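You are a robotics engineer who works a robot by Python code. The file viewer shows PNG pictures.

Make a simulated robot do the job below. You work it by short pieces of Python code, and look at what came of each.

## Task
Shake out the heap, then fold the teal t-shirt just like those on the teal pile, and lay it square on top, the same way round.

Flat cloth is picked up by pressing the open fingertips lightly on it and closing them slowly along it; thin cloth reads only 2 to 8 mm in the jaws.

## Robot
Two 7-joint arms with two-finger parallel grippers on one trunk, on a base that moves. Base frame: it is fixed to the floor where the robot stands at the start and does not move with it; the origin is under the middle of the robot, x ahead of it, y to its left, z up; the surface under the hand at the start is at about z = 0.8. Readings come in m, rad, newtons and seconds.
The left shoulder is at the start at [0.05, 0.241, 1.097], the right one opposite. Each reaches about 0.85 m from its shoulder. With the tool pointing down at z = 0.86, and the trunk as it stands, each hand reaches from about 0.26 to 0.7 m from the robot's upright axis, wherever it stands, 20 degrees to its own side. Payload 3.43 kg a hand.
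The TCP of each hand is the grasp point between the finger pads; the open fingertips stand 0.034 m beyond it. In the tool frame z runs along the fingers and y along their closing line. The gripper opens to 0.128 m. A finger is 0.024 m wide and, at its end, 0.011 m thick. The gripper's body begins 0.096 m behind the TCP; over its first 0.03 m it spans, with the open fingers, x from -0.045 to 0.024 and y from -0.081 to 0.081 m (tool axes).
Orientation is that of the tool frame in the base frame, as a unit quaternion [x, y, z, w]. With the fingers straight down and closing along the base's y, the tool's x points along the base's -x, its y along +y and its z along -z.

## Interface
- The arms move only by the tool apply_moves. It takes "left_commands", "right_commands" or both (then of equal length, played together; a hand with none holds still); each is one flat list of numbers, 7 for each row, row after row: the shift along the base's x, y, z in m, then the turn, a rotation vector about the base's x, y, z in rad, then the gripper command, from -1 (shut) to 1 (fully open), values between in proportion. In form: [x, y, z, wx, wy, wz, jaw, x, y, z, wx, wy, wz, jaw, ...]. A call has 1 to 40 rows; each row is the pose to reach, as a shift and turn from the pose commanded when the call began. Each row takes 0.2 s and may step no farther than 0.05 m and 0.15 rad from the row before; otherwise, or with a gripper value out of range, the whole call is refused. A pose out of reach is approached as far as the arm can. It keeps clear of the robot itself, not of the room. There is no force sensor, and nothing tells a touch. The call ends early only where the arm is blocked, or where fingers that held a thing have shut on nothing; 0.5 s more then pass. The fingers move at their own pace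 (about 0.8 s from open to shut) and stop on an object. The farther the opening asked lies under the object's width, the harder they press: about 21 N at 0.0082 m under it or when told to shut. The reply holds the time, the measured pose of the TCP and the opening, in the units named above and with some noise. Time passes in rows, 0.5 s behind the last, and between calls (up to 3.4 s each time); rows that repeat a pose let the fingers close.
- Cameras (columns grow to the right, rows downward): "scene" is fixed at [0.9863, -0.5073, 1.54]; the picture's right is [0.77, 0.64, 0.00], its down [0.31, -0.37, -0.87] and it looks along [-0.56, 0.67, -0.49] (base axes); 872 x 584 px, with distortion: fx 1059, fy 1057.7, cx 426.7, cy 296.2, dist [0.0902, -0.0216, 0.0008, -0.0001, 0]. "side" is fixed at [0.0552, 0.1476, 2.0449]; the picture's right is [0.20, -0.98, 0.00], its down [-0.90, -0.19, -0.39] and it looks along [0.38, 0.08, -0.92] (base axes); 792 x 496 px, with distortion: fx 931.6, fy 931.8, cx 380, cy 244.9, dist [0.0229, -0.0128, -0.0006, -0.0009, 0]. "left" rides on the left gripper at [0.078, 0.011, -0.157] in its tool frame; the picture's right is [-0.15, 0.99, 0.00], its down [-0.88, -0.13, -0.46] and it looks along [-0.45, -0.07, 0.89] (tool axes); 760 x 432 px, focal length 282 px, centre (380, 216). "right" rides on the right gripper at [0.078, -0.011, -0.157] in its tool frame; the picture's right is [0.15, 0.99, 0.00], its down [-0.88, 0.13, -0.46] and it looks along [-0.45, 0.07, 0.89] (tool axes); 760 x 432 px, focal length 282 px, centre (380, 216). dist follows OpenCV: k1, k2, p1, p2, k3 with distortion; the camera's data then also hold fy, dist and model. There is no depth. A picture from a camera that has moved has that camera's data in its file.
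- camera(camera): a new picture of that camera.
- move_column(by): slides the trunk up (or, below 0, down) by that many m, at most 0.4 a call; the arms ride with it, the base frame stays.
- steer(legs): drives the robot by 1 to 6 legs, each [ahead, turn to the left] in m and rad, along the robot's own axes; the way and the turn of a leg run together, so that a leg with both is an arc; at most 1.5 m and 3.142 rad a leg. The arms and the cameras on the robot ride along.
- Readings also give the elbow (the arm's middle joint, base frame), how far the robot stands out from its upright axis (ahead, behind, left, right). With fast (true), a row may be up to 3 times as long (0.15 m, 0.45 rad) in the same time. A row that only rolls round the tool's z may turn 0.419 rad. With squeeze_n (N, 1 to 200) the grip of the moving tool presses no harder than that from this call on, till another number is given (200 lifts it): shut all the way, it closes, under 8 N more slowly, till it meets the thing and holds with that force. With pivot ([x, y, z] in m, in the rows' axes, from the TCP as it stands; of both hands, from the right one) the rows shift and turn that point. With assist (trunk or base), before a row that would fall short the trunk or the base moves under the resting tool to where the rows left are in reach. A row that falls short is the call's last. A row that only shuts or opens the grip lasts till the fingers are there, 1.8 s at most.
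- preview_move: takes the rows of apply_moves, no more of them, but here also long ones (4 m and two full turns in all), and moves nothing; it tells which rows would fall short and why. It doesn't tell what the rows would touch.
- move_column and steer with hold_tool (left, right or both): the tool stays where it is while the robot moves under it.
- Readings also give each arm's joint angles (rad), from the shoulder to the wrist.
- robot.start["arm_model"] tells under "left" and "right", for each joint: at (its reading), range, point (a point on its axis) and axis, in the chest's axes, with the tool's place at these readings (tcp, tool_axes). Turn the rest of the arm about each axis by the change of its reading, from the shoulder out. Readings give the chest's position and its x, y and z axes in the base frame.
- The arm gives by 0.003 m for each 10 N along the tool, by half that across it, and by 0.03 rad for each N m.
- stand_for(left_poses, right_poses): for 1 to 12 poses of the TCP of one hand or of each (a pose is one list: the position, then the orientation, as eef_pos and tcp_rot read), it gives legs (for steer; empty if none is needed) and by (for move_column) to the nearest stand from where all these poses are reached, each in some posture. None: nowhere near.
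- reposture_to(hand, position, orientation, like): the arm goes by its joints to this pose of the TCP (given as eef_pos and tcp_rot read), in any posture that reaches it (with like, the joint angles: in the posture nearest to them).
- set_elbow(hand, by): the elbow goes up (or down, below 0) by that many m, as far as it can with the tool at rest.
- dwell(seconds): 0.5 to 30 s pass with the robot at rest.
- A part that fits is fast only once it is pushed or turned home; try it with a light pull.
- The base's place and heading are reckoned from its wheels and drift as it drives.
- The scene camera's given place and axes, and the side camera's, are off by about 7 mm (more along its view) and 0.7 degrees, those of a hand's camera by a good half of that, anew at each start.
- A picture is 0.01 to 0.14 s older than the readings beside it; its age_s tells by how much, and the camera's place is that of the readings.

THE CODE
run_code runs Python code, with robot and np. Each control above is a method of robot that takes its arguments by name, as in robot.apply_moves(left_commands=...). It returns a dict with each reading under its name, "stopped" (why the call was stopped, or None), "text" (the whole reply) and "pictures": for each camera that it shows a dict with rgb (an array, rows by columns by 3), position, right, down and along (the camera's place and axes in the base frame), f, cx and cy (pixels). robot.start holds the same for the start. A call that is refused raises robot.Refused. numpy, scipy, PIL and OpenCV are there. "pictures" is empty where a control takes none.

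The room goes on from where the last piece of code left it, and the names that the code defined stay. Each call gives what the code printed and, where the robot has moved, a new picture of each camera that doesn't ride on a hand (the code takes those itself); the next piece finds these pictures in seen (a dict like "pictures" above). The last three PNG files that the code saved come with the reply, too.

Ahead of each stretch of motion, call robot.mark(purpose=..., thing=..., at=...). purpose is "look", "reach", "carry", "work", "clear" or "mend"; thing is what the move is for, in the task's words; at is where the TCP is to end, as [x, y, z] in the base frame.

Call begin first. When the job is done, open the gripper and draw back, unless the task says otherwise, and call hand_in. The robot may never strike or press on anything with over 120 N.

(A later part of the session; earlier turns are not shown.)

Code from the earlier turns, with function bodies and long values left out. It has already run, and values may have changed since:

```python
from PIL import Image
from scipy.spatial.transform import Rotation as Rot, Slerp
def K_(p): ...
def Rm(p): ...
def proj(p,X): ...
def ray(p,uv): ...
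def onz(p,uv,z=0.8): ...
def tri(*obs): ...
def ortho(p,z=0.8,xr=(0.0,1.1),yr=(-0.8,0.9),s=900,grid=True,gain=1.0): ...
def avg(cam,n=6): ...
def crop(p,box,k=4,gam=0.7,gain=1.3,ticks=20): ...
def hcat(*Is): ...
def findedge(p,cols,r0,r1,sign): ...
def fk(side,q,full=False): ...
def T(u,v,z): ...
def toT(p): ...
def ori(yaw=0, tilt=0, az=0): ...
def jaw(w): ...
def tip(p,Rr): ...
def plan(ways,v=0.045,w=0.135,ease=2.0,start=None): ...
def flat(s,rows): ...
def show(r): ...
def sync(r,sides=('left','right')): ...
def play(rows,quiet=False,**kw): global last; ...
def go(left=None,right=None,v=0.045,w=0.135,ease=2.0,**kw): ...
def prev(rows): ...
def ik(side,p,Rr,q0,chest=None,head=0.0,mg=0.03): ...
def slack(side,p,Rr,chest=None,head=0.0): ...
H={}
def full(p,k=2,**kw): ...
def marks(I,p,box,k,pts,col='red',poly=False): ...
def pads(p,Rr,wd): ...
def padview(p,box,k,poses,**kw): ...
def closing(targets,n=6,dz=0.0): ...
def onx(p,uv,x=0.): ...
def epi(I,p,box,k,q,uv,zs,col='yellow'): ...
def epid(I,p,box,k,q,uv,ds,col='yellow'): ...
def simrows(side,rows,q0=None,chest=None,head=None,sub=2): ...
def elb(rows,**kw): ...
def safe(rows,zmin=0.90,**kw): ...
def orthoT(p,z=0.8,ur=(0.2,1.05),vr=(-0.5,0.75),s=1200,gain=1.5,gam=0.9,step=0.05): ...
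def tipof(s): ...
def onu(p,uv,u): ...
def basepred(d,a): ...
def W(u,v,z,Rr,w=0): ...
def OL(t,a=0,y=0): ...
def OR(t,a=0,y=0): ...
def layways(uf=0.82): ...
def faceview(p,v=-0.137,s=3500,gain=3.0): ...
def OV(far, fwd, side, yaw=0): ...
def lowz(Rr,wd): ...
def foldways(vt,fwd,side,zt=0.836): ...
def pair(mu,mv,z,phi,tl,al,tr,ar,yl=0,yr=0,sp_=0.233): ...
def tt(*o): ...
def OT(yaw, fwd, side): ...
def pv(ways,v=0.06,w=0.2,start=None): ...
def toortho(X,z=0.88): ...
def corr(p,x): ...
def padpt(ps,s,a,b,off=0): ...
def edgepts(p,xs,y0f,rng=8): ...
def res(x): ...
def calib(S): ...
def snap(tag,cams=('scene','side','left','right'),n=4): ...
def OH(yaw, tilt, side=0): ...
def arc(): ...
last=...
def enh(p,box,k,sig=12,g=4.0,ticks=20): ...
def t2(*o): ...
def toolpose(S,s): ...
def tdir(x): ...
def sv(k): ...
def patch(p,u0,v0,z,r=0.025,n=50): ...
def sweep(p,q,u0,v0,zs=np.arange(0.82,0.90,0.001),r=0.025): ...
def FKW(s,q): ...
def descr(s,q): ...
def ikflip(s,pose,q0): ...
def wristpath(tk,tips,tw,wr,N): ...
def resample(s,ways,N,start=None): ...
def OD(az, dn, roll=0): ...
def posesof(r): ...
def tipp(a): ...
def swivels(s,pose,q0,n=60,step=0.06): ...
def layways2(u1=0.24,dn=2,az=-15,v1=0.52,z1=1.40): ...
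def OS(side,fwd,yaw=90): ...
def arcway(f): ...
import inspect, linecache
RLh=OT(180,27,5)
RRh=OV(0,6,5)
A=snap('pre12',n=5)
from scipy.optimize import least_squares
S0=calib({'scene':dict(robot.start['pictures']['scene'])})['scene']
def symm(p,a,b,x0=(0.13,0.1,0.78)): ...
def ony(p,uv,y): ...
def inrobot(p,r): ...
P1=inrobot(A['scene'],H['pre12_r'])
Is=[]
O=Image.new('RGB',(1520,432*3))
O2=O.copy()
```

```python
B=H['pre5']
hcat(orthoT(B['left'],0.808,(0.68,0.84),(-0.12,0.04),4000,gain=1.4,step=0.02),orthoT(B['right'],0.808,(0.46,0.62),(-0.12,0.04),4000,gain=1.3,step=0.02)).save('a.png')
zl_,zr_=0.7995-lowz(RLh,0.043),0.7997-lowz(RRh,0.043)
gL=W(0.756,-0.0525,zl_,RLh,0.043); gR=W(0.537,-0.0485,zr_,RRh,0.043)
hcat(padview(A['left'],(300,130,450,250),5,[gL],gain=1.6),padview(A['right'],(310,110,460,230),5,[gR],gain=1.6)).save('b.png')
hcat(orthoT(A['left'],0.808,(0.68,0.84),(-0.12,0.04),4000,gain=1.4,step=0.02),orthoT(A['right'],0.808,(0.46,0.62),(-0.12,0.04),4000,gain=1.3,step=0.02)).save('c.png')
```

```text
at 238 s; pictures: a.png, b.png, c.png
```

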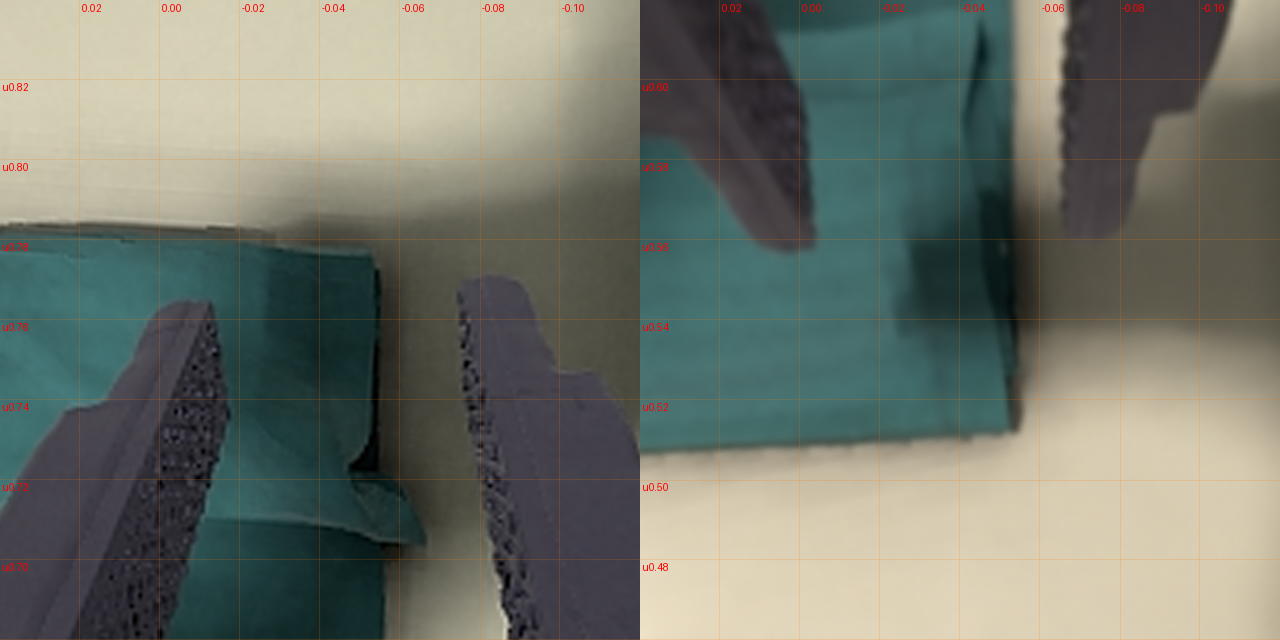

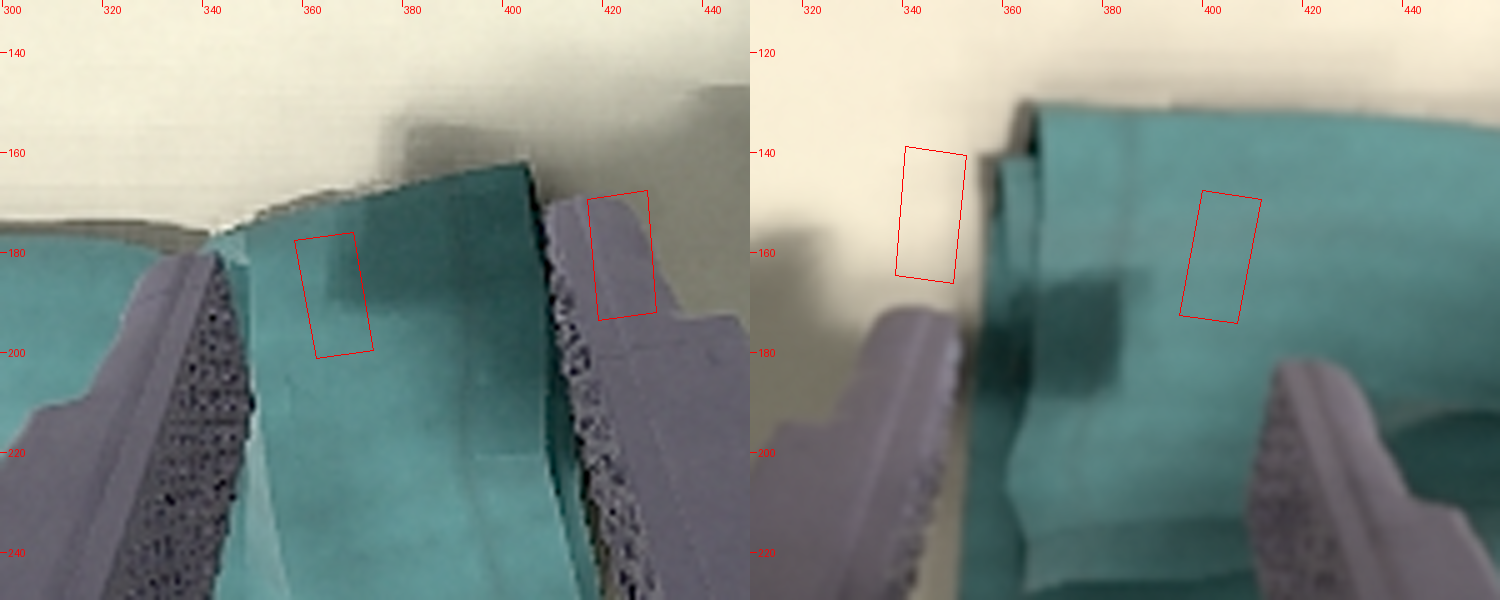

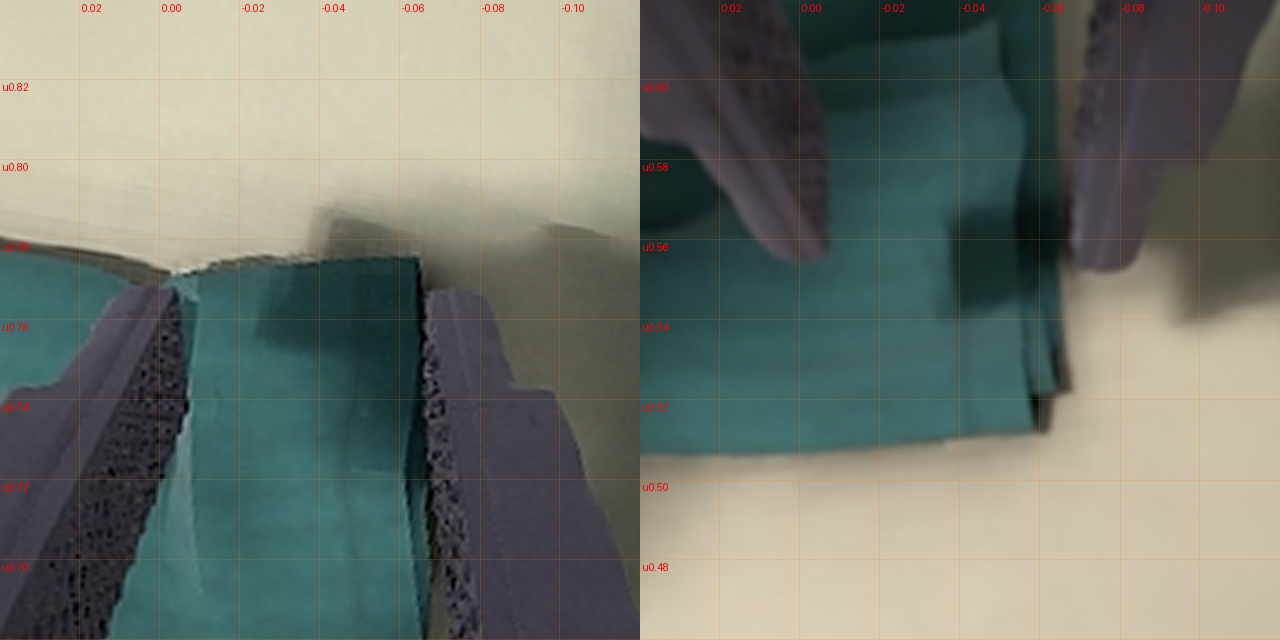

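```python
gL=W(0.755,-0.0555,zl_,RLh,0.043); gR=W(0.537,-0.0505,zr_,RRh,0.043)
rows=plan({'left':[W(0.755,-0.0555,0.832,RLh,0.043),gL],'right':[W(0.537,-0.0505,0.83,RRh,0.043),gR]},v=0.025)
print(safe(rows))
st={s:rows[s][-1] for s in rows}
for (ve,ze,f,sd) in [(-0.195,1.10,50,-24),(-0.21,1.14,50,-28),(-0.21,1.14,54,-32),(-0.23,1.12,52,-36),(-0.2,1.16,54,-28),(-0.24,1.12,50,-42)]:
    wl=[W(0.753,-0.05,0.90,OT(180,31,0)),W(0.748,(ve-0.0)/2,1.0,OT(180,40,sd/2)),W(0.74,ve,ze,OT(180,f,sd))]
    wr=[W(0.535,-0.045,0.90,OV(0,10,5)),W(0.53,(ve-0.0)/2+0.005,1.0,OV(0,16,5)),W(0.522,ve+0.012,ze,OV(0,22,5))]
    print(ve,ze,f,sd,pv({'left':wl,'right':wr})[:160])
```

```text
left elbow zmin 1.069 wrist zmin 1.048 elbow end [0.376 0.233 1.069] err 0.0002 q [ 1.48 -0.16 -1.58  0.62 -2.05  1.27  0.92]
right elbow zmin 1.095 wrist zmin 1.071 elbow end [ 0.459 -0.245  1.095] err 0.0002 q [ 1.57  0.3  -1.65  1.59  1.5  -1.37  1.23]
4 rows: every row is in reach
True
-0.195 1.1 50 -24 every row is in reach
-0.21 1.14 50 -28 every row is in reach
-0.21 1.14 54 -32 left hand would fall short: row 6 (row 6: the arm would meet the other arm; short by 0.024 m and 0.052 rad; another posture of the arm reaches the last pose; wi
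-0.23 1.12 52 -36 every row is in reach
-0.2 1.16 54 -28 left hand would fall short: row 6 (row 6: the arm would meet the other arm; short by 0.041 m and 0.07 rad; another posture of the arm reaches the last pose; wit
-0.24 1.12 50 -42 every row is in reach
at 238 s; pictures: scene, side
```

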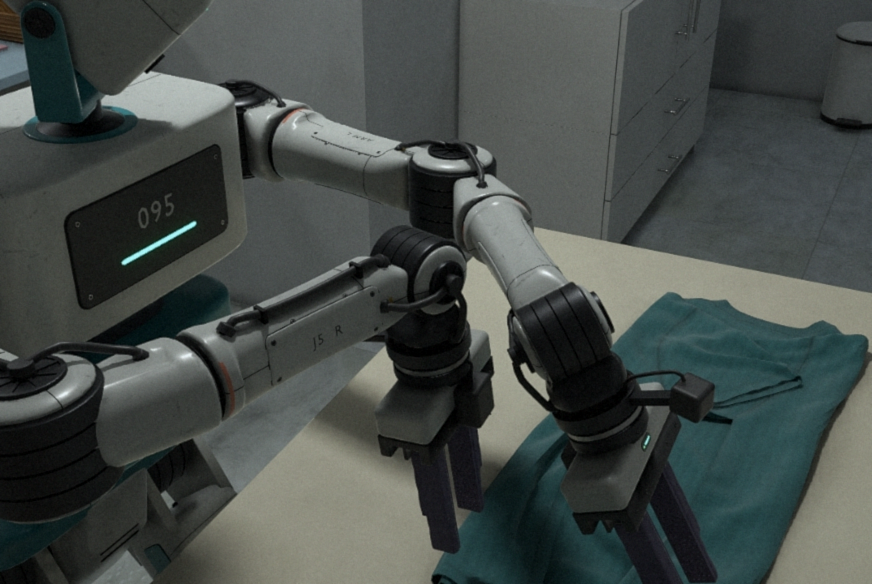

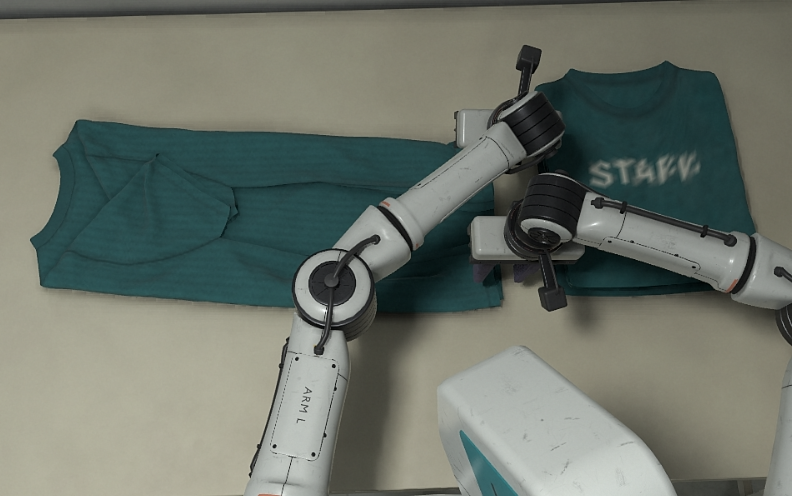

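```python
play(rows)
r=play(closing({'left':0.0,'right':0.0},5,{'left':T(0,0.012,-0.002),'right':T(0,0.012,-0.002)}))
A=snap('g12',n=3)
hcat(crop(A['left'],(280,110,470,280),4,gain=2.2,gam=0.8),crop(A['right'],(290,110,480,280),4,gain=2.0,gam=0.8)).save('a.png')
wl=[W(0.753,-0.05,0.90,OT(180,31,0)),W(0.749,-0.11,1.0,OT(180,40,-15)),W(0.742,-0.217,1.11,OT(180,50,-32))]
wr=[W(0.535,-0.044,0.90,OV(0,10,5)),W(0.531,-0.102,1.0,OV(0,16,5)),W(0.524,-0.207,1.11,OV(0,22,5))]
rows=plan({'left':wl,'right':wr},v=0.028)
if min(r['left_width'],r['right_width'])>0.002 and safe(rows):
    robot.mark(purpose='work',thing='fold the t-shirt across, hem to shoulders',at=[float(x) for x in wl[-1][0]])
    play(rows)
    A=snap('drag2',n=5)
    orthoT(A['side'],0.81,(0.35,0.95),(-0.3,0.6),1600,gain=1.7).save('b.png')
    hcat(full(A['left'],1,gain=1.3),full(A['right'],1,gain=1.3)).save('c.png')
```

```text
t=239.0 stopped=None
 left: [0.7318, 0.1209, 0.8386] T[ 0.7395 -0.0574  0.8386] err [-0.0002  0.0007  0.0007] 0.007 w=0.0429 q=[1.485, -0.162, -1.588, 0.621, -2.046, 1.267, 0.913]
 right: [0.53, 0.0749, 0.838] T[ 0.5325 -0.0539  0.838 ] err [-0.0008 -0.0006  0.0005] 0.001 w=0.0433 q=[1.562, 0.307, -1.635, 1.6, 1.492, -1.384, 1.236]
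 chest [0.0589, 0.0051, 1.0959] base [0.0563, 0.0037, 0.171]
t=240.5 stopped=None
 left: [0.729, 0.131, 0.8386] T[ 0.7392 -0.0469  0.8386] err [-0.0002 -0.0009  0.0027] 0.005 w=0.0042 q=[1.484, -0.11, -1.592, 0.698, -2.053, 1.271, 0.942]
 right: [0.5275, 0.0869, 0.8384] T[ 0.533  -0.0416  0.8384] err [-0.0004 -0.0003  0.0029] 0.004 w=0.0046 q=[1.574, 0.267, -1.653, 1.567, 1.508, -1.374, 1.241]
 chest [0.0584, 0.0048, 1.0968] base [0.0563, 0.0037, 0.171]
left elbow zmin 1.075 wrist zmin 1.057 elbow end [0.367 0.23  1.171] err 0.0003 q [ 1.81 -0.17 -1.35  0.92 -2.2   1.14  1.52]
right elbow zmin 1.102 wrist zmin 1.082 elbow end [ 0.392 -0.375  1.216] err 0.0002 q [ 2.06  0.72 -1.33  1.74  1.77 -1.77  1.03]
15 rows: every row is in reach
t=243.9 stopped=None
 left: [0.7434, -0.0282, 1.1289] T[ 0.7151 -0.205   1.1289] err [-0.0009  0.0002  0.0004] 0.005 w=0.0034 q=[1.805, -0.164, -1.344, 0.935, -2.208, 1.141, 1.527]
 right: [0.5465, -0.0821, 1.1421] T[ 0.5111 -0.2103  1.1421] err [-0.0001 -0.0006  0.0007] 0.003 w=0.0046 q=[2.047, 0.719, -1.306, 1.738, 1.759, -1.791, 1.031]
 chest [0.0591, 0.0052, 1.0964] base [0.0563, 0.0037, 0.171]
at 245 s; pictures: scene, side, a.png, b.png, c.png
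```

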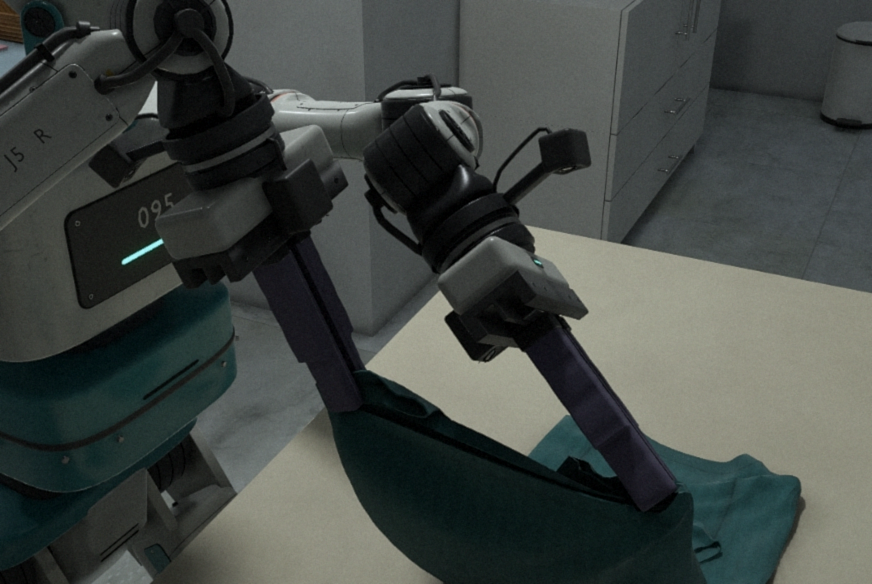

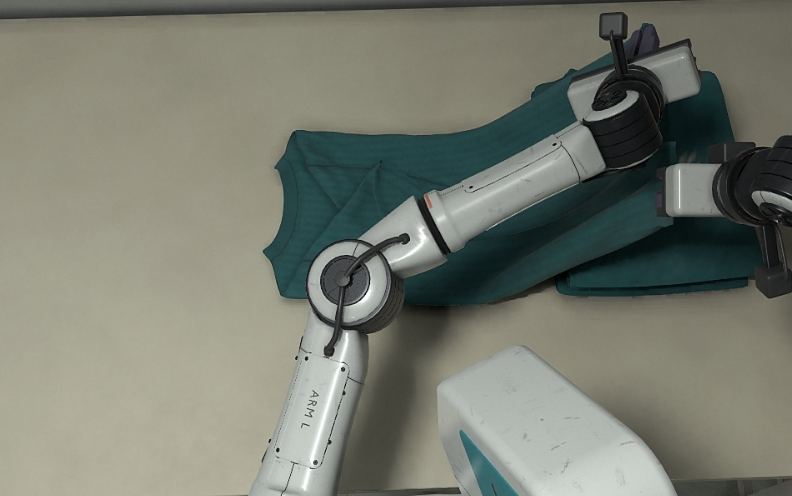

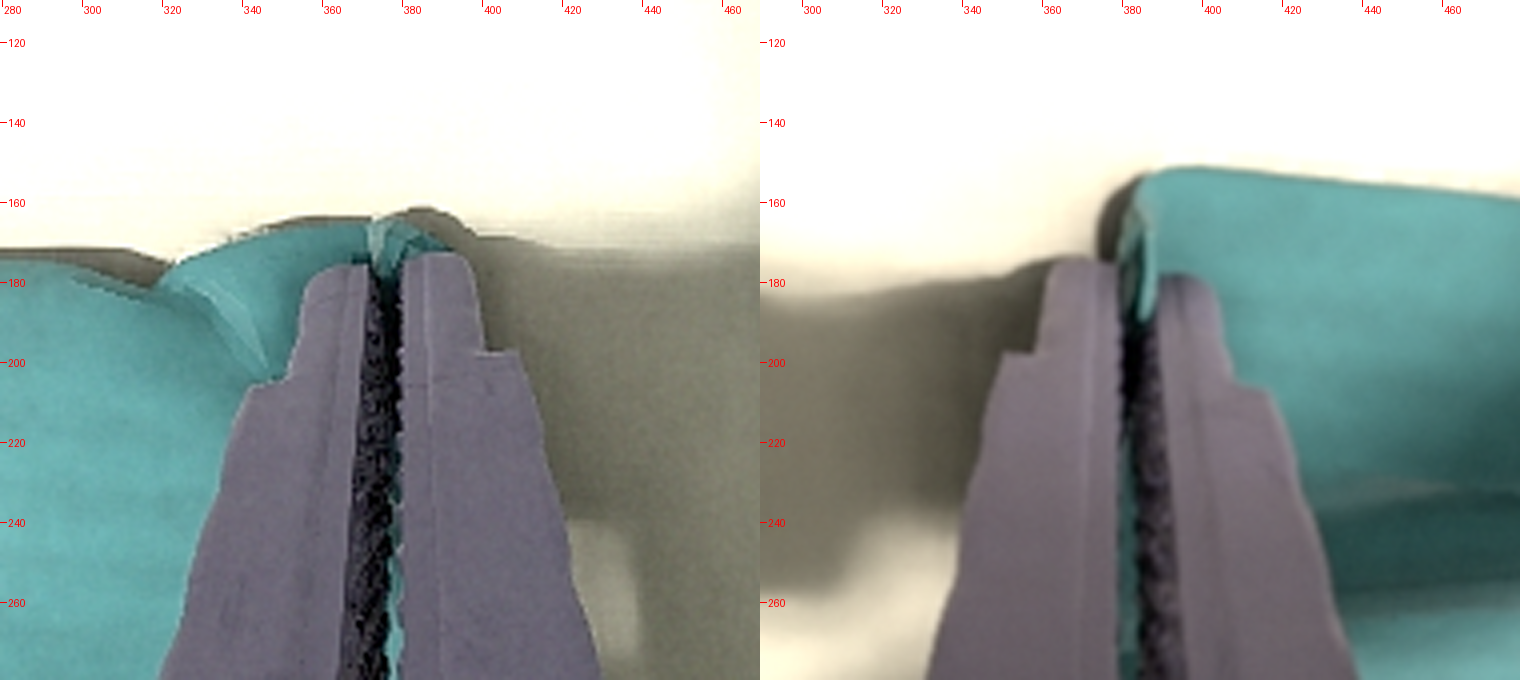

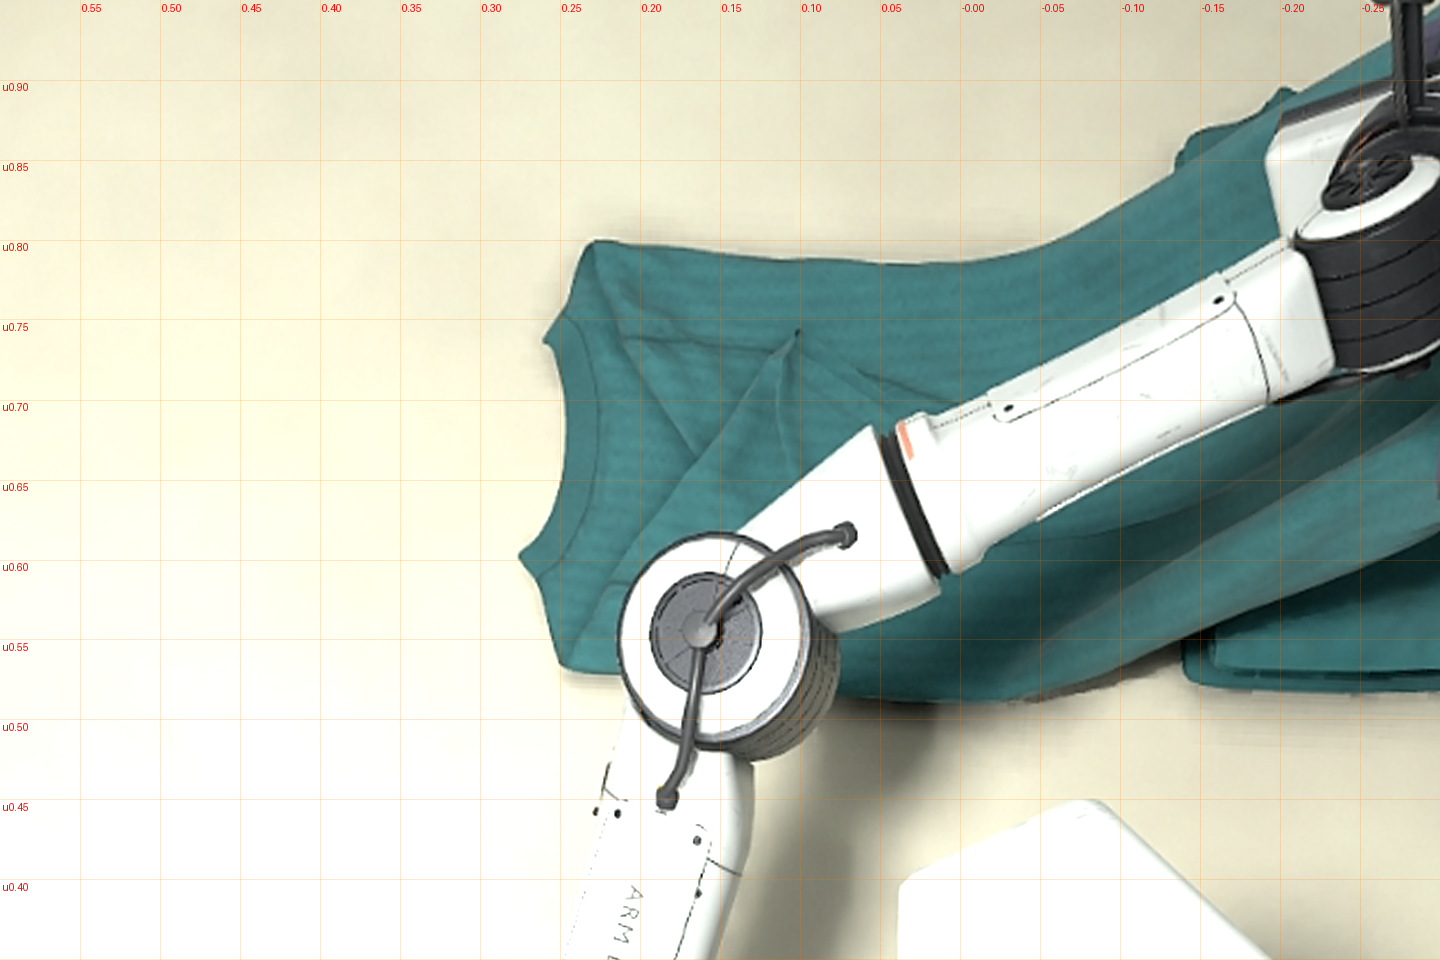

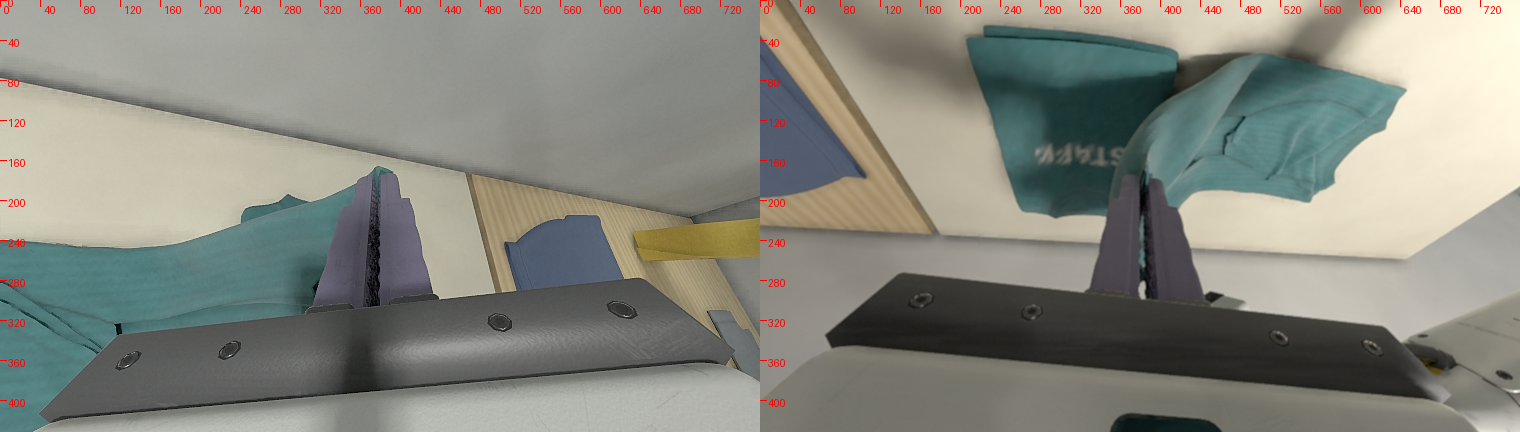

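```python
crop(robot.start['pictures']['side'],(0,400,792,496),2,gain=2.2).save('a.png')
Is=[]
for k in ('pre3','pre4','pre11','laid','laid3','pre10'):
    Is.append(hcat(full(H[k]['left'],1,gain=1.5),full(H[k]['right'],1,gain=1.5)))
O=Image.new('RGB',(1520,432*3)); O2=O.copy()
for i in range(3): O.paste(Is[i],(0,432*i)); O2.paste(Is[i+3],(0,432*i))
O.save('b.png'); O2.save('c.png')
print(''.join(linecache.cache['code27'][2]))
```

```text
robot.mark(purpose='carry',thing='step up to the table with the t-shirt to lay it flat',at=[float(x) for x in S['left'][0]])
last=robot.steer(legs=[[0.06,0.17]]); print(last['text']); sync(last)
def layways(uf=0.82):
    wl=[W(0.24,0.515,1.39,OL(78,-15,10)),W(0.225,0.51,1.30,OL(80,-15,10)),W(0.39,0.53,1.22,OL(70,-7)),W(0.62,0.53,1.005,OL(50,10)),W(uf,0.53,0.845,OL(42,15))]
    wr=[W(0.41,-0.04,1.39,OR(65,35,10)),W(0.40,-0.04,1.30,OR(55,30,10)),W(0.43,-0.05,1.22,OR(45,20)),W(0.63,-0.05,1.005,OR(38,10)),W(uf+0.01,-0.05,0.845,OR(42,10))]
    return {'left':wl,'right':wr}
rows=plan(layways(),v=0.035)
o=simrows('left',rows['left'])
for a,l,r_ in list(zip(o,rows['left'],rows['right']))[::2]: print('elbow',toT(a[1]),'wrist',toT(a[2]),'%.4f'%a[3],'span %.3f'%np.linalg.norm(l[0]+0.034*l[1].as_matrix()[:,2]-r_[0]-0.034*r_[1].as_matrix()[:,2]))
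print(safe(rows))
at 245 s; pictures: a.png, b.png, c.png
```

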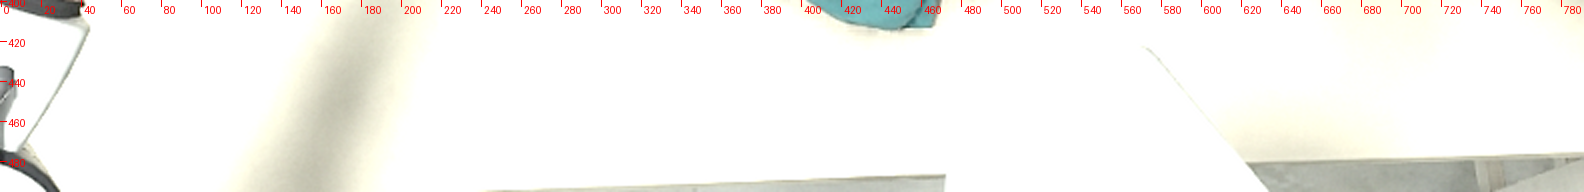

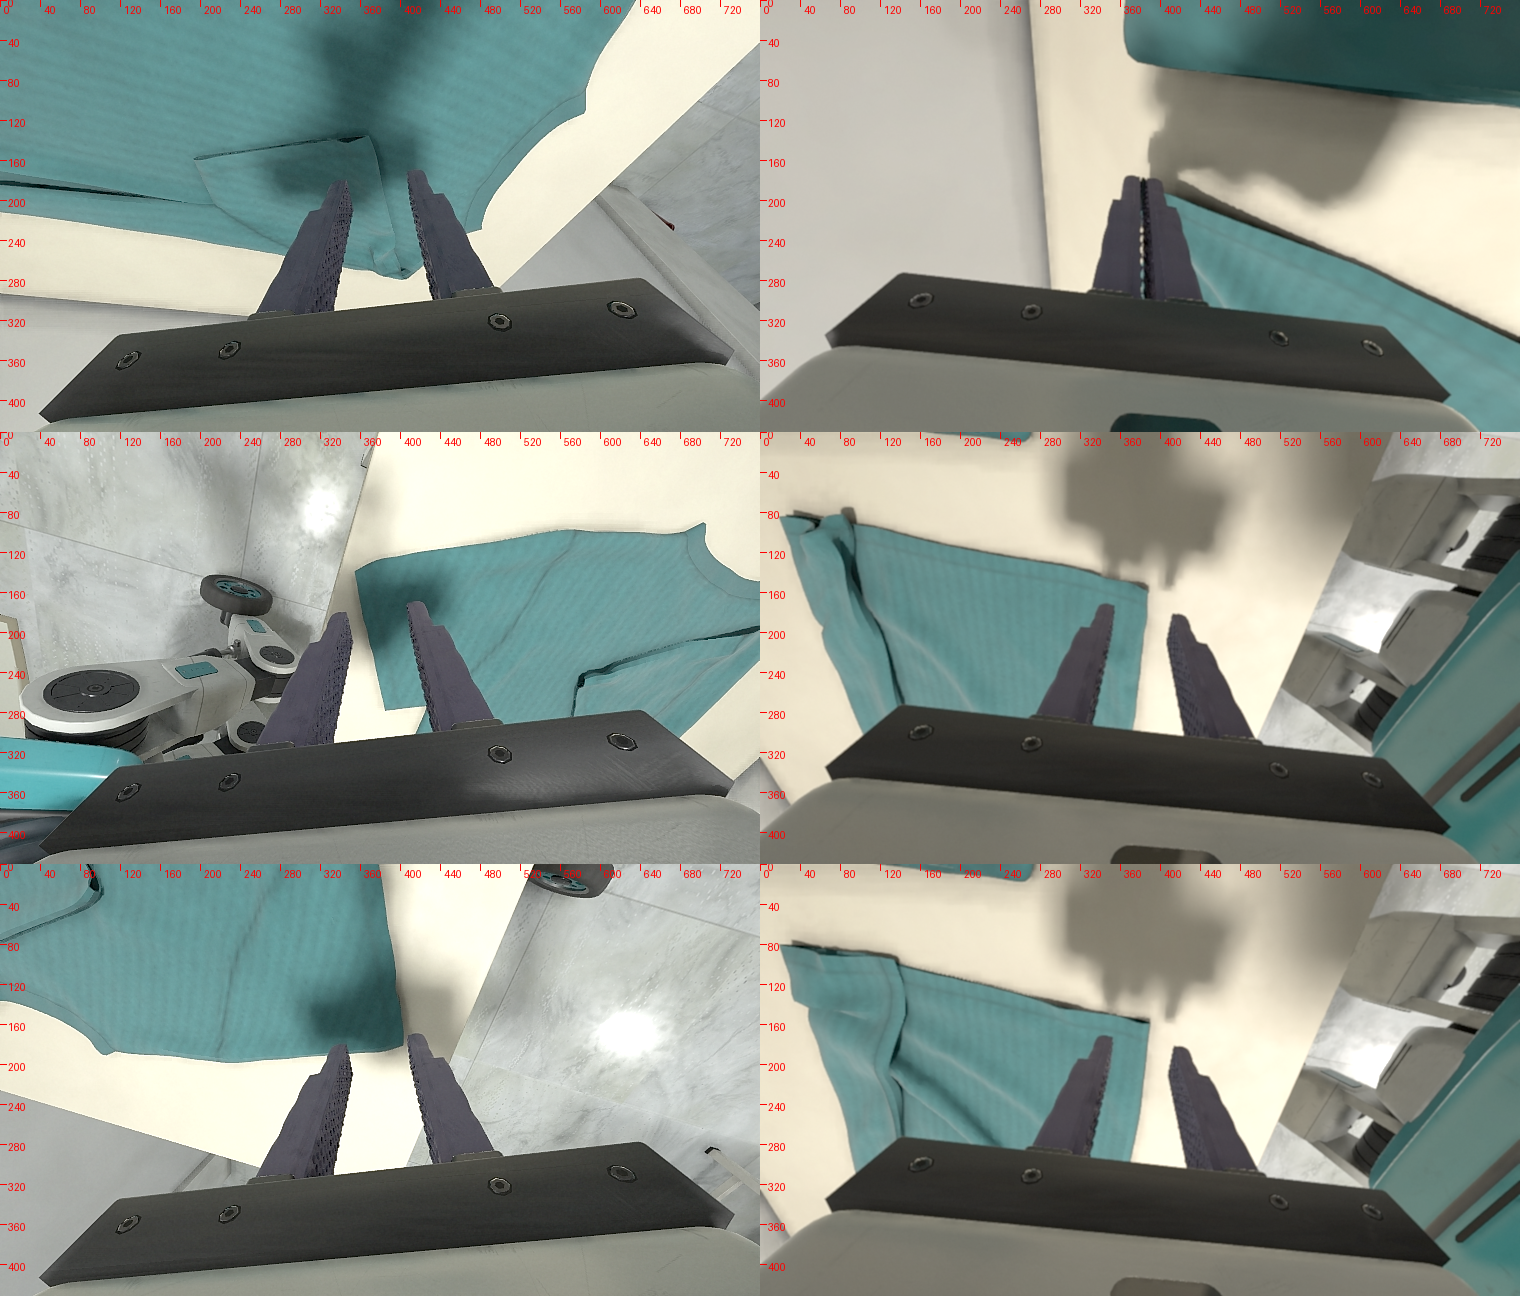

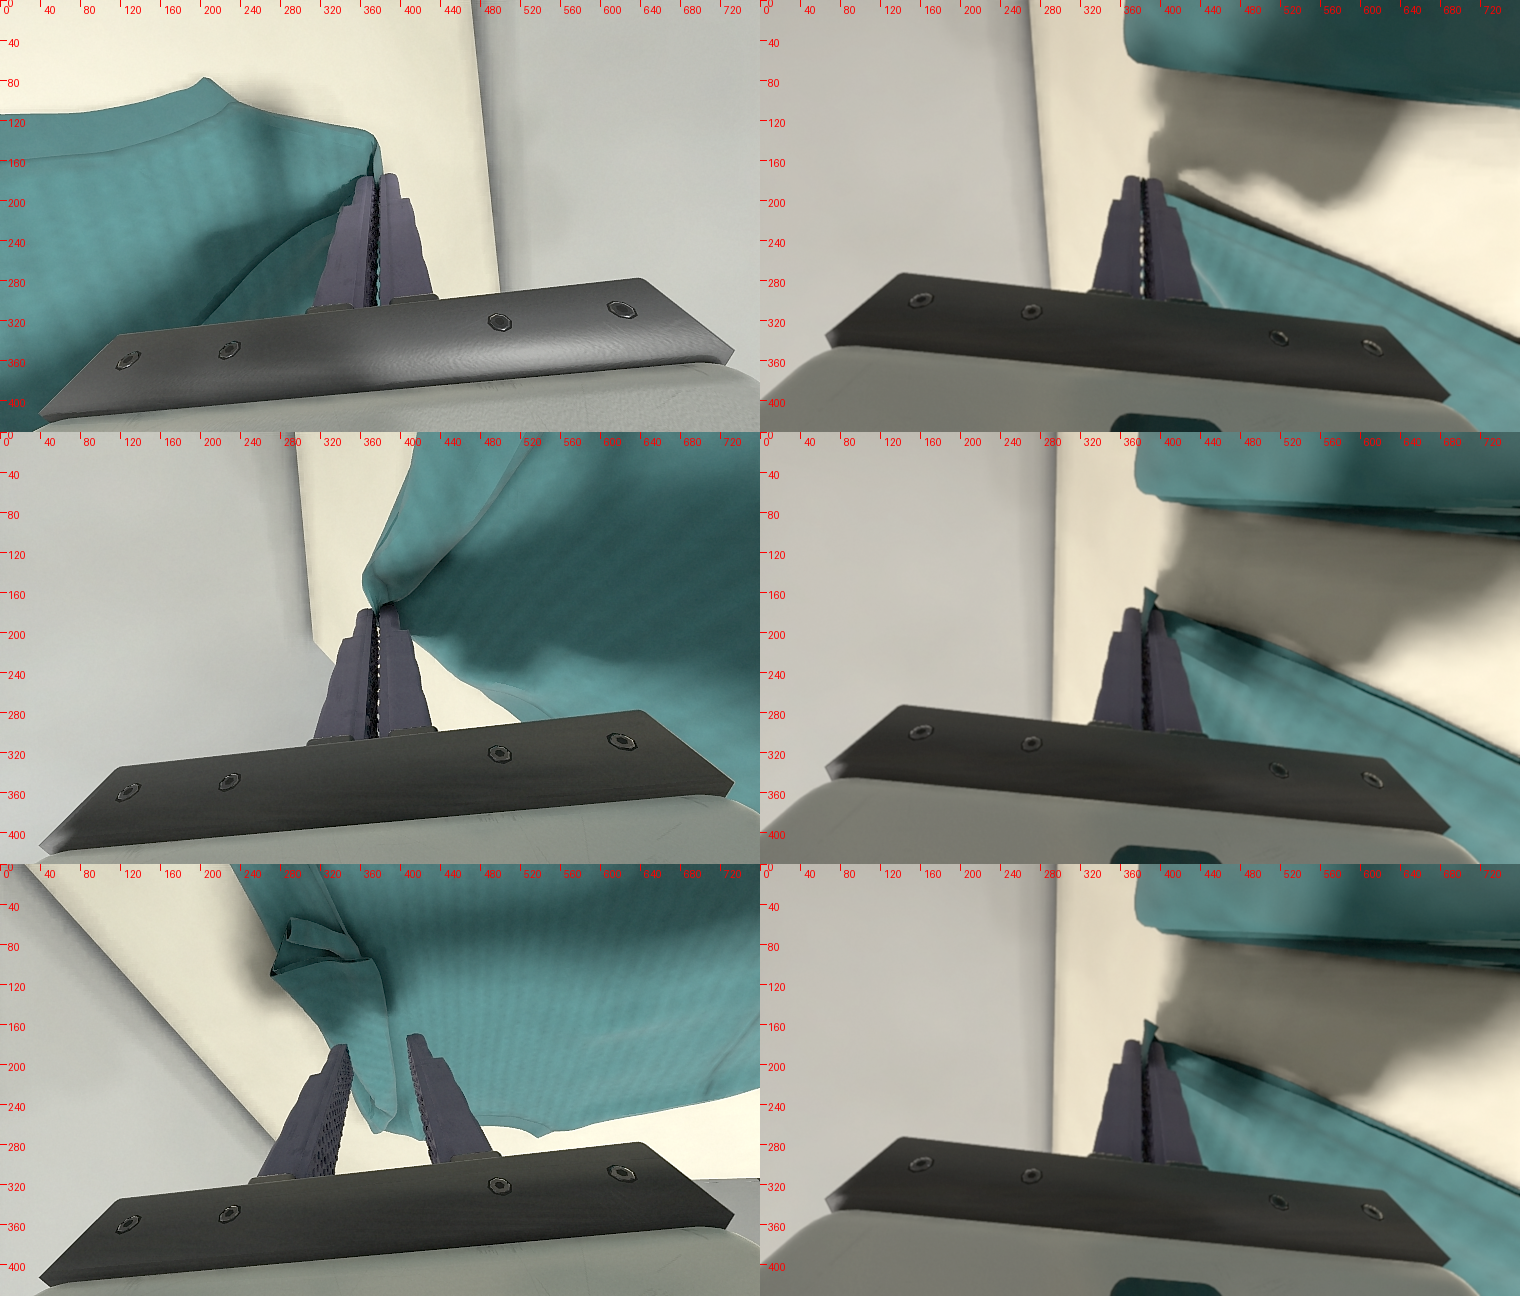

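```python
P4=inrobot(H['pre4']['left'],H['pre12_r'])
for y in (0.15,0.17,0.19): print(y,[ony(P4,uv,y).tolist() for uv in [(95,256),(275,224),(297,228),(238,160),(200,250)]])
crop(H['pre4']['left'],(0,100,360,340),4,gain=1.3).save('a.png')
# model check of the poses after the arc
hd=0.171+0.35; bx=np.array([0.0563,0.0037])+0.04*np.array([np.cos(0.171+0.175),np.sin(0.171+0.175)])
ch=np.r_[bx+0.003*np.array([np.cos(hd),np.sin(hd)]),1.097]
mid={'left':[W(0.752,-0.10,1.09,OT(180,44,-22)),W(0.762,0.02,1.045,OT(180,34,-16))],'right':[W(0.534,-0.088,1.09,OV(0,19,4)),W(0.544,0.034,1.045,OV(0,15,4))]}
r0=plan(mid,v=0.03)
print(safe(r0))
fin={'left':[W(0.770,0.125,0.95,OT(177,26,-16)),W(0.774,0.180,0.875,OT(176,22,-16)),W(0.775,0.196,0.836,OT(176,20,-16))],'right':[W(0.552,0.14,0.95,OT(-3,9,2)),W(0.556,0.197,0.875,OT(-4,5,0)),W(0.557,0.213,0.836,OT(-4,4,0))]}
r1=plan(fin,v=0.03,start={s:r0[s][-1] for s in r0})
for s in r0:
    q=simrows(s,r0[s])[-1][0]
    for f in np.linspace(0,1,8)[1:]:
        o=simrows(s,[r0[s][-1]],q0=q,chest=np.array(last['chest position'])*(1-f)+ch*f,head=0.171+0.35*f); q=o[-1][0]
    print(s,'after arc',np.round(q,2),o[-1][3])
    o=simrows(s,r1[s],q0=q,chest=ch,head=hd); print(np.round(o[-1][0],2),max(a[3] for a in o),toT(o[-1][1]))
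```

```text
0.15 [[-0.108, 0.15, 0.616], [0.13, 0.15, 0.354], [0.188, 0.15, 0.341], [-0.074, 0.15, -0.028], [0.016, 0.15, 0.537]]
0.17 [[-0.095, 0.17, 0.638], [0.131, 0.17, 0.389], [0.186, 0.17, 0.377], [-0.062, 0.17, 0.027], [0.023, 0.17, 0.564]]
0.19 [[-0.082, 0.19, 0.66], [0.132, 0.19, 0.425], [0.184, 0.19, 0.414], [-0.051, 0.19, 0.082], [0.03, 0.19, 0.59]]
left elbow zmin 1.152 wrist zmin 1.260 elbow end [0.343 0.384 1.152] err 0.0002 q [ 1.74  0.34 -1.29  1.16 -1.87  1.37  0.97]
right elbow zmin 1.217 wrist zmin 1.305 elbow end [ 0.425 -0.16   1.225] err 0.0002 q [ 1.99  0.01 -1.43  1.29  1.71 -1.67  1.25]
10 rows: every row is in reach
True
left after arc [ 1.78 -0.17 -1.27  0.79 -1.81  1.28  0.79] 0.0002894975897308659
[ 1.47 -0.03 -1.26  0.45 -1.68  1.22  0.12] 0.00023597422211992316 [0.3838 0.2994 1.0731]
right after arc [ 2.02  0.48 -1.42  1.8   1.78 -1.77  1.64] 0.00021731342984295071
[ 1.65 -0.12 -1.66  1.08  1.62 -1.51  1.55] 0.00023482148978416775 [ 0.4897 -0.0835  1.1188]
at 245 s; pictures: scene, side, a.png
```

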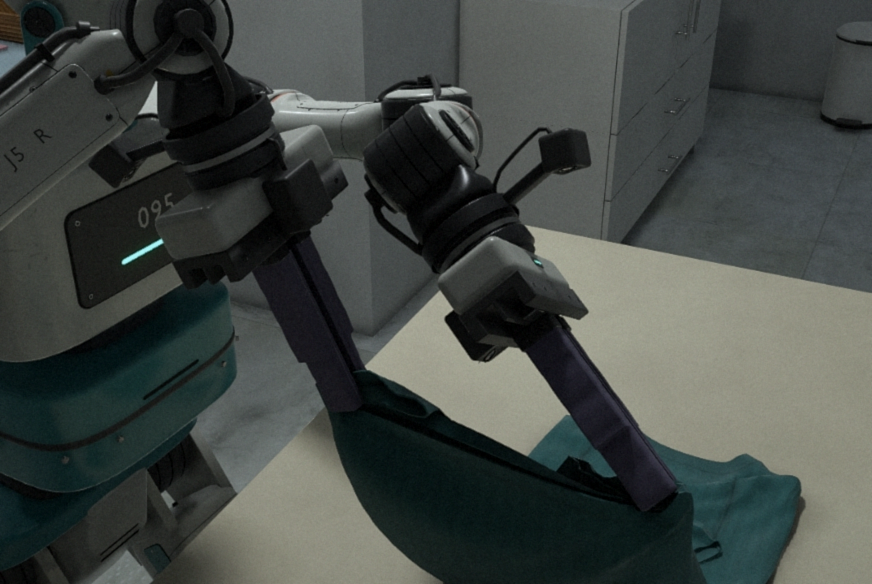

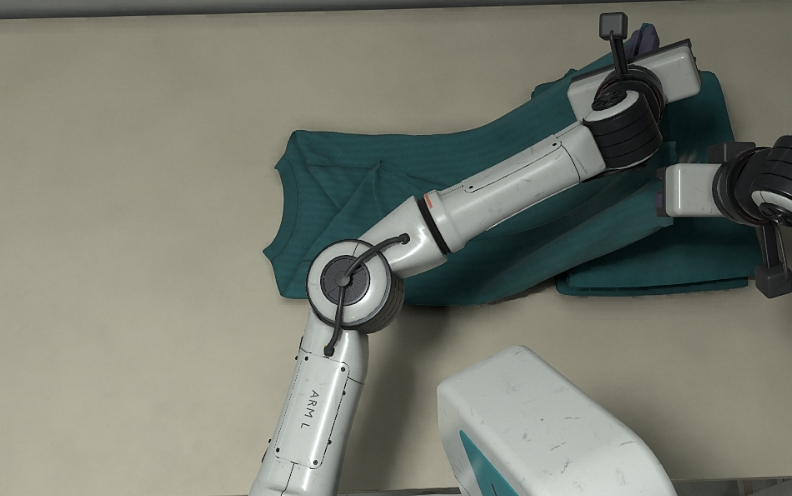

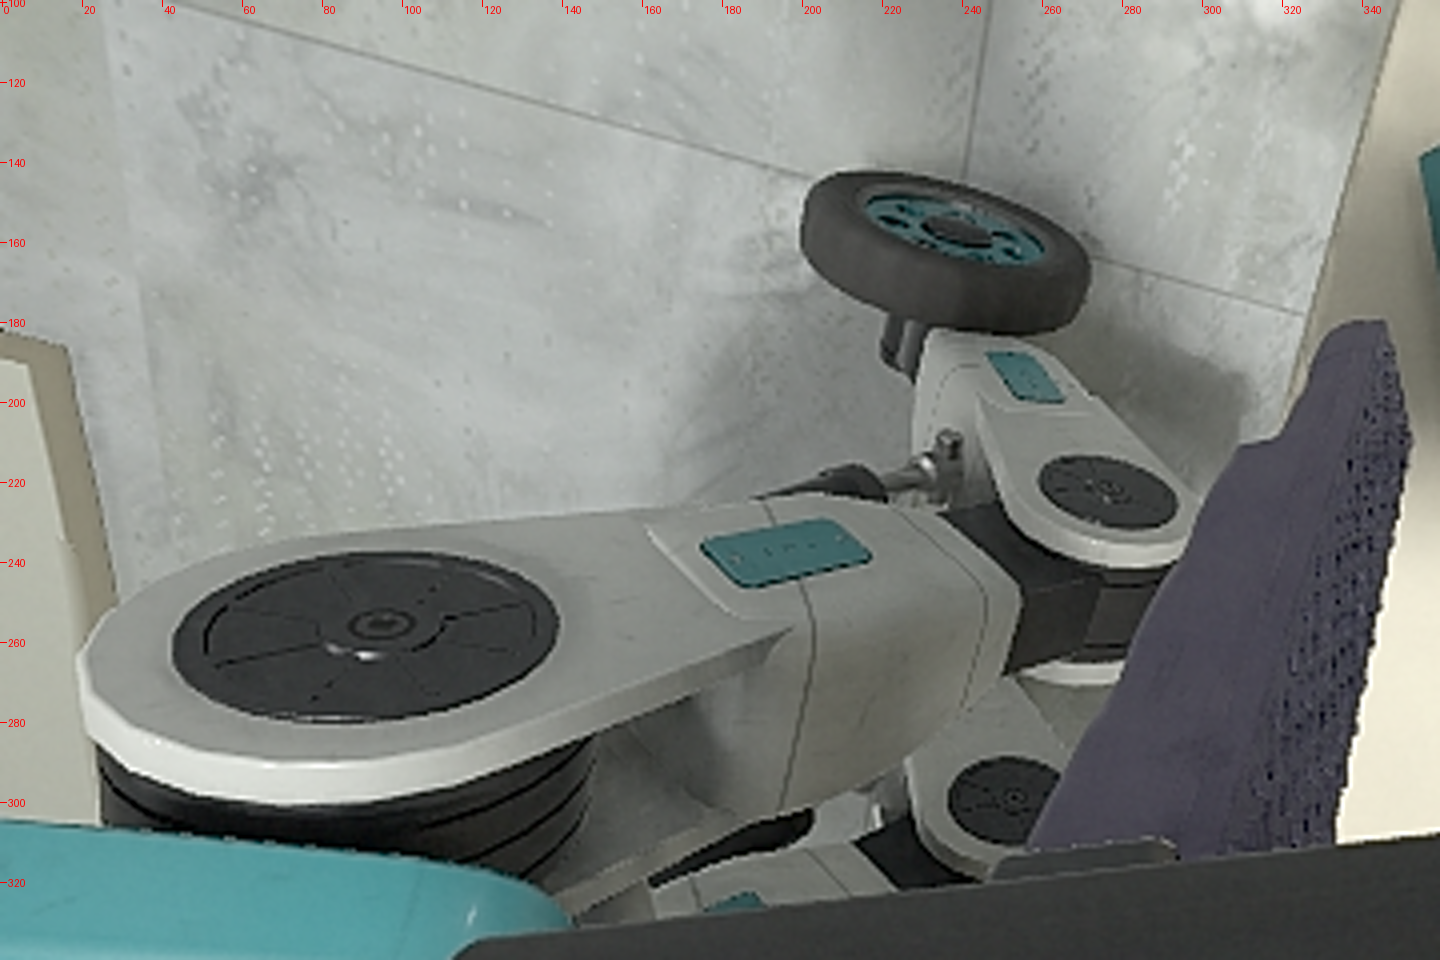

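```python
a=crop(A['side'],(360,465,580,496),7,gain=1.5,gam=1); b=crop(robot.start['pictures']['side'],(240,465,480,496),6,gain=1.5,gam=1); c=crop(A['side'],(620,465,792,496),8,gain=1.5,gam=1)
O=Image.new('RGB',(1540,a.height+b.height+c.height)); O.paste(a,(0,0)); O.paste(b,(0,a.height)); O.paste(c,(0,a.height+b.height)); O.save('a.png')
print([toT(onz(A['side'],uv,z)).tolist() for uv in [(745,480),(748,495)] for z in (0.0,0.3,0.6,0.75)])
```

```text
[[0.3712, -0.6738, 0.0], [0.3297, -0.5561, 0.3], [0.2881, -0.4384, 0.6], [0.2674, -0.3796, 0.75], [0.3398, -0.6743, 0.0], [0.3029, -0.5565, 0.3], [0.2659, -0.4387, 0.6], [0.2474, -0.3799, 0.75]]
at 245 s; pictures: a.png
```

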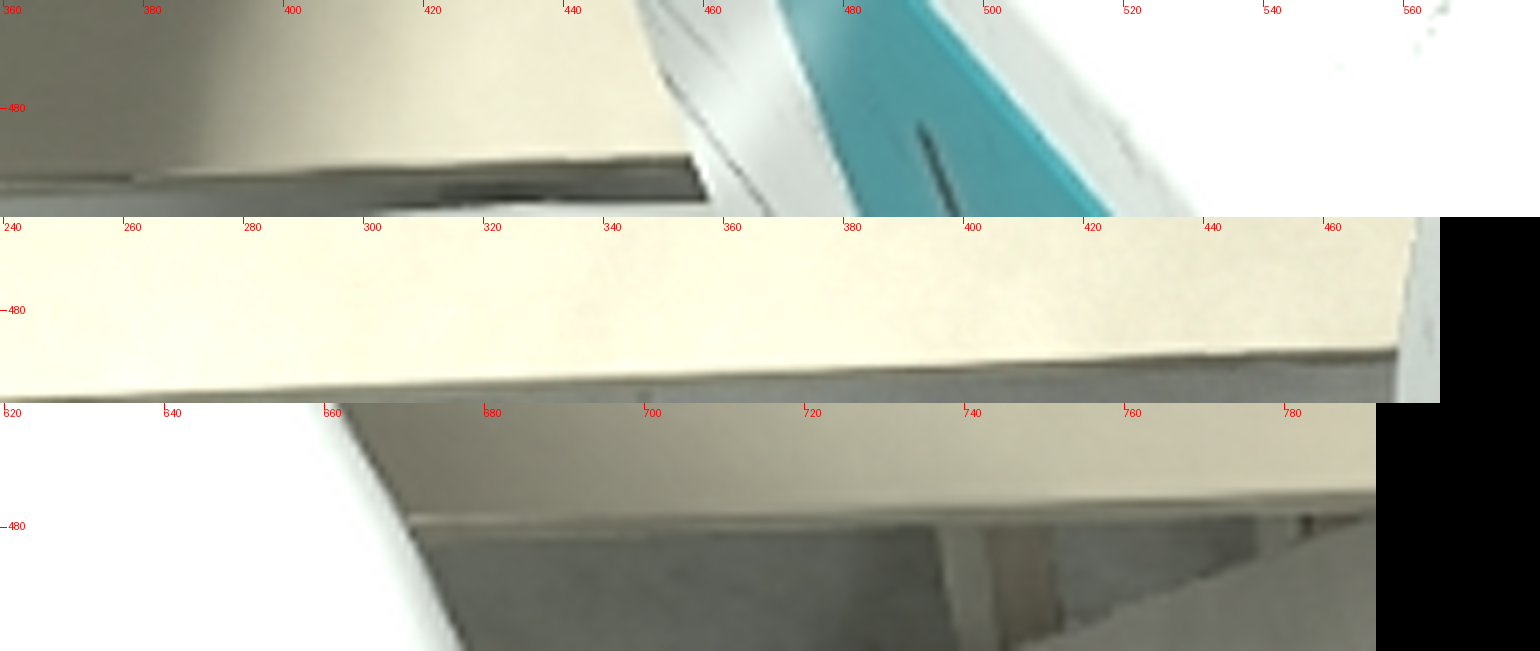

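```python
robot.mark(purpose='work',thing='fold the t-shirt across, hem to shoulders',at=[float(x) for x in fin['left'][-1][0]])
play(r0)
before=snap('mid12',cams=('side','left','right'),n=3)
last=robot.steer(legs=[[0.04,0.35]],hold_tool='both'); print(last['text'])
show(last); sync(last)
A=snap('mid13',n=4)
hcat(full(before['left'],1,gain=1.3),full(before['right'],1,gain=1.3)).save('b.png')
hcat(full(A['left'],1,gain=1.3),full(A['right'],1,gain=1.3)).save('c.png')
```

```text
t=247.1 stopped=None
 left: [0.7139, 0.2044, 1.0726] T[0.7421 0.0279 1.0726] err [-0.0009 -0.      0.0005] 0.003 w=0.0034 q=[1.735, 0.339, -1.29, 1.161, -1.876, 1.372, 0.976]
 right: [0.5115, 0.1583, 1.0784] T[0.5345 0.0315 1.0784] err [-0.0006 -0.0003  0.0006] 0.001 w=0.0046 q=[1.995, 0.012, -1.438, 1.292, 1.719, -1.662, 1.255]
 chest [0.0589, 0.005, 1.0983] base [0.0563, 0.0037, 0.171]
time: 251.1
left_eef_pos: [0.7162, 0.1975, 1.0723]
left_tcp_rot: [0.936, 0.149, 0.304, 0.099]
left_width: 0.0034
left_joint angles: [1.777, -0.169, -1.272, 0.799, -1.812, 1.281, 0.796]
left_elbow: [0.314, 0.335, 1.164]
right_eef_pos: [0.5124, 0.1532, 1.0783]
right_tcp_rot: [-0.111, 0.985, 0.048, 0.124]
right_width: 0.0046
right_joint angles: [2.03, 0.478, -1.421, 1.796, 1.792, -1.768, 1.635]
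right_elbow: [0.539, -0.154, 1.225]
trunk travel left (down, up): [-0.268, 0.133]
robot x, y, heading: [0.0941, 0.0179, 0.507]
stands out: [0.66, 0.28, 0.3, 0.42]
chest position: [0.0959, 0.0184, 1.0963]
chest axes: [[0.8736, 0.4867, 0.0], [-0.4867, 0.8736, 0.0001], [0.0001, 0.0, 1.0]]
t=251.1 stopped=None
 left: [0.7162, 0.1975, 1.0723] T[0.7426 0.0207 1.0723] err [ 0.0014 -0.0069  0.0002] 0.011 w=0.0034 q=[1.777, -0.169, -1.272, 0.799, -1.812, 1.281, 0.796]
 right: [0.5124, 0.1532, 1.0783] T[0.5342 0.0264 1.0783] err [ 0.0003 -0.0054  0.0005] 0.009 w=0.0046 q=[2.03, 0.478, -1.421, 1.796, 1.792, -1.768, 1.635]
 chest [0.0959, 0.0184, 1.0963] base [0.0941, 0.0179, 0.507]
at 251 s; pictures: scene, side, b.png, c.png
```

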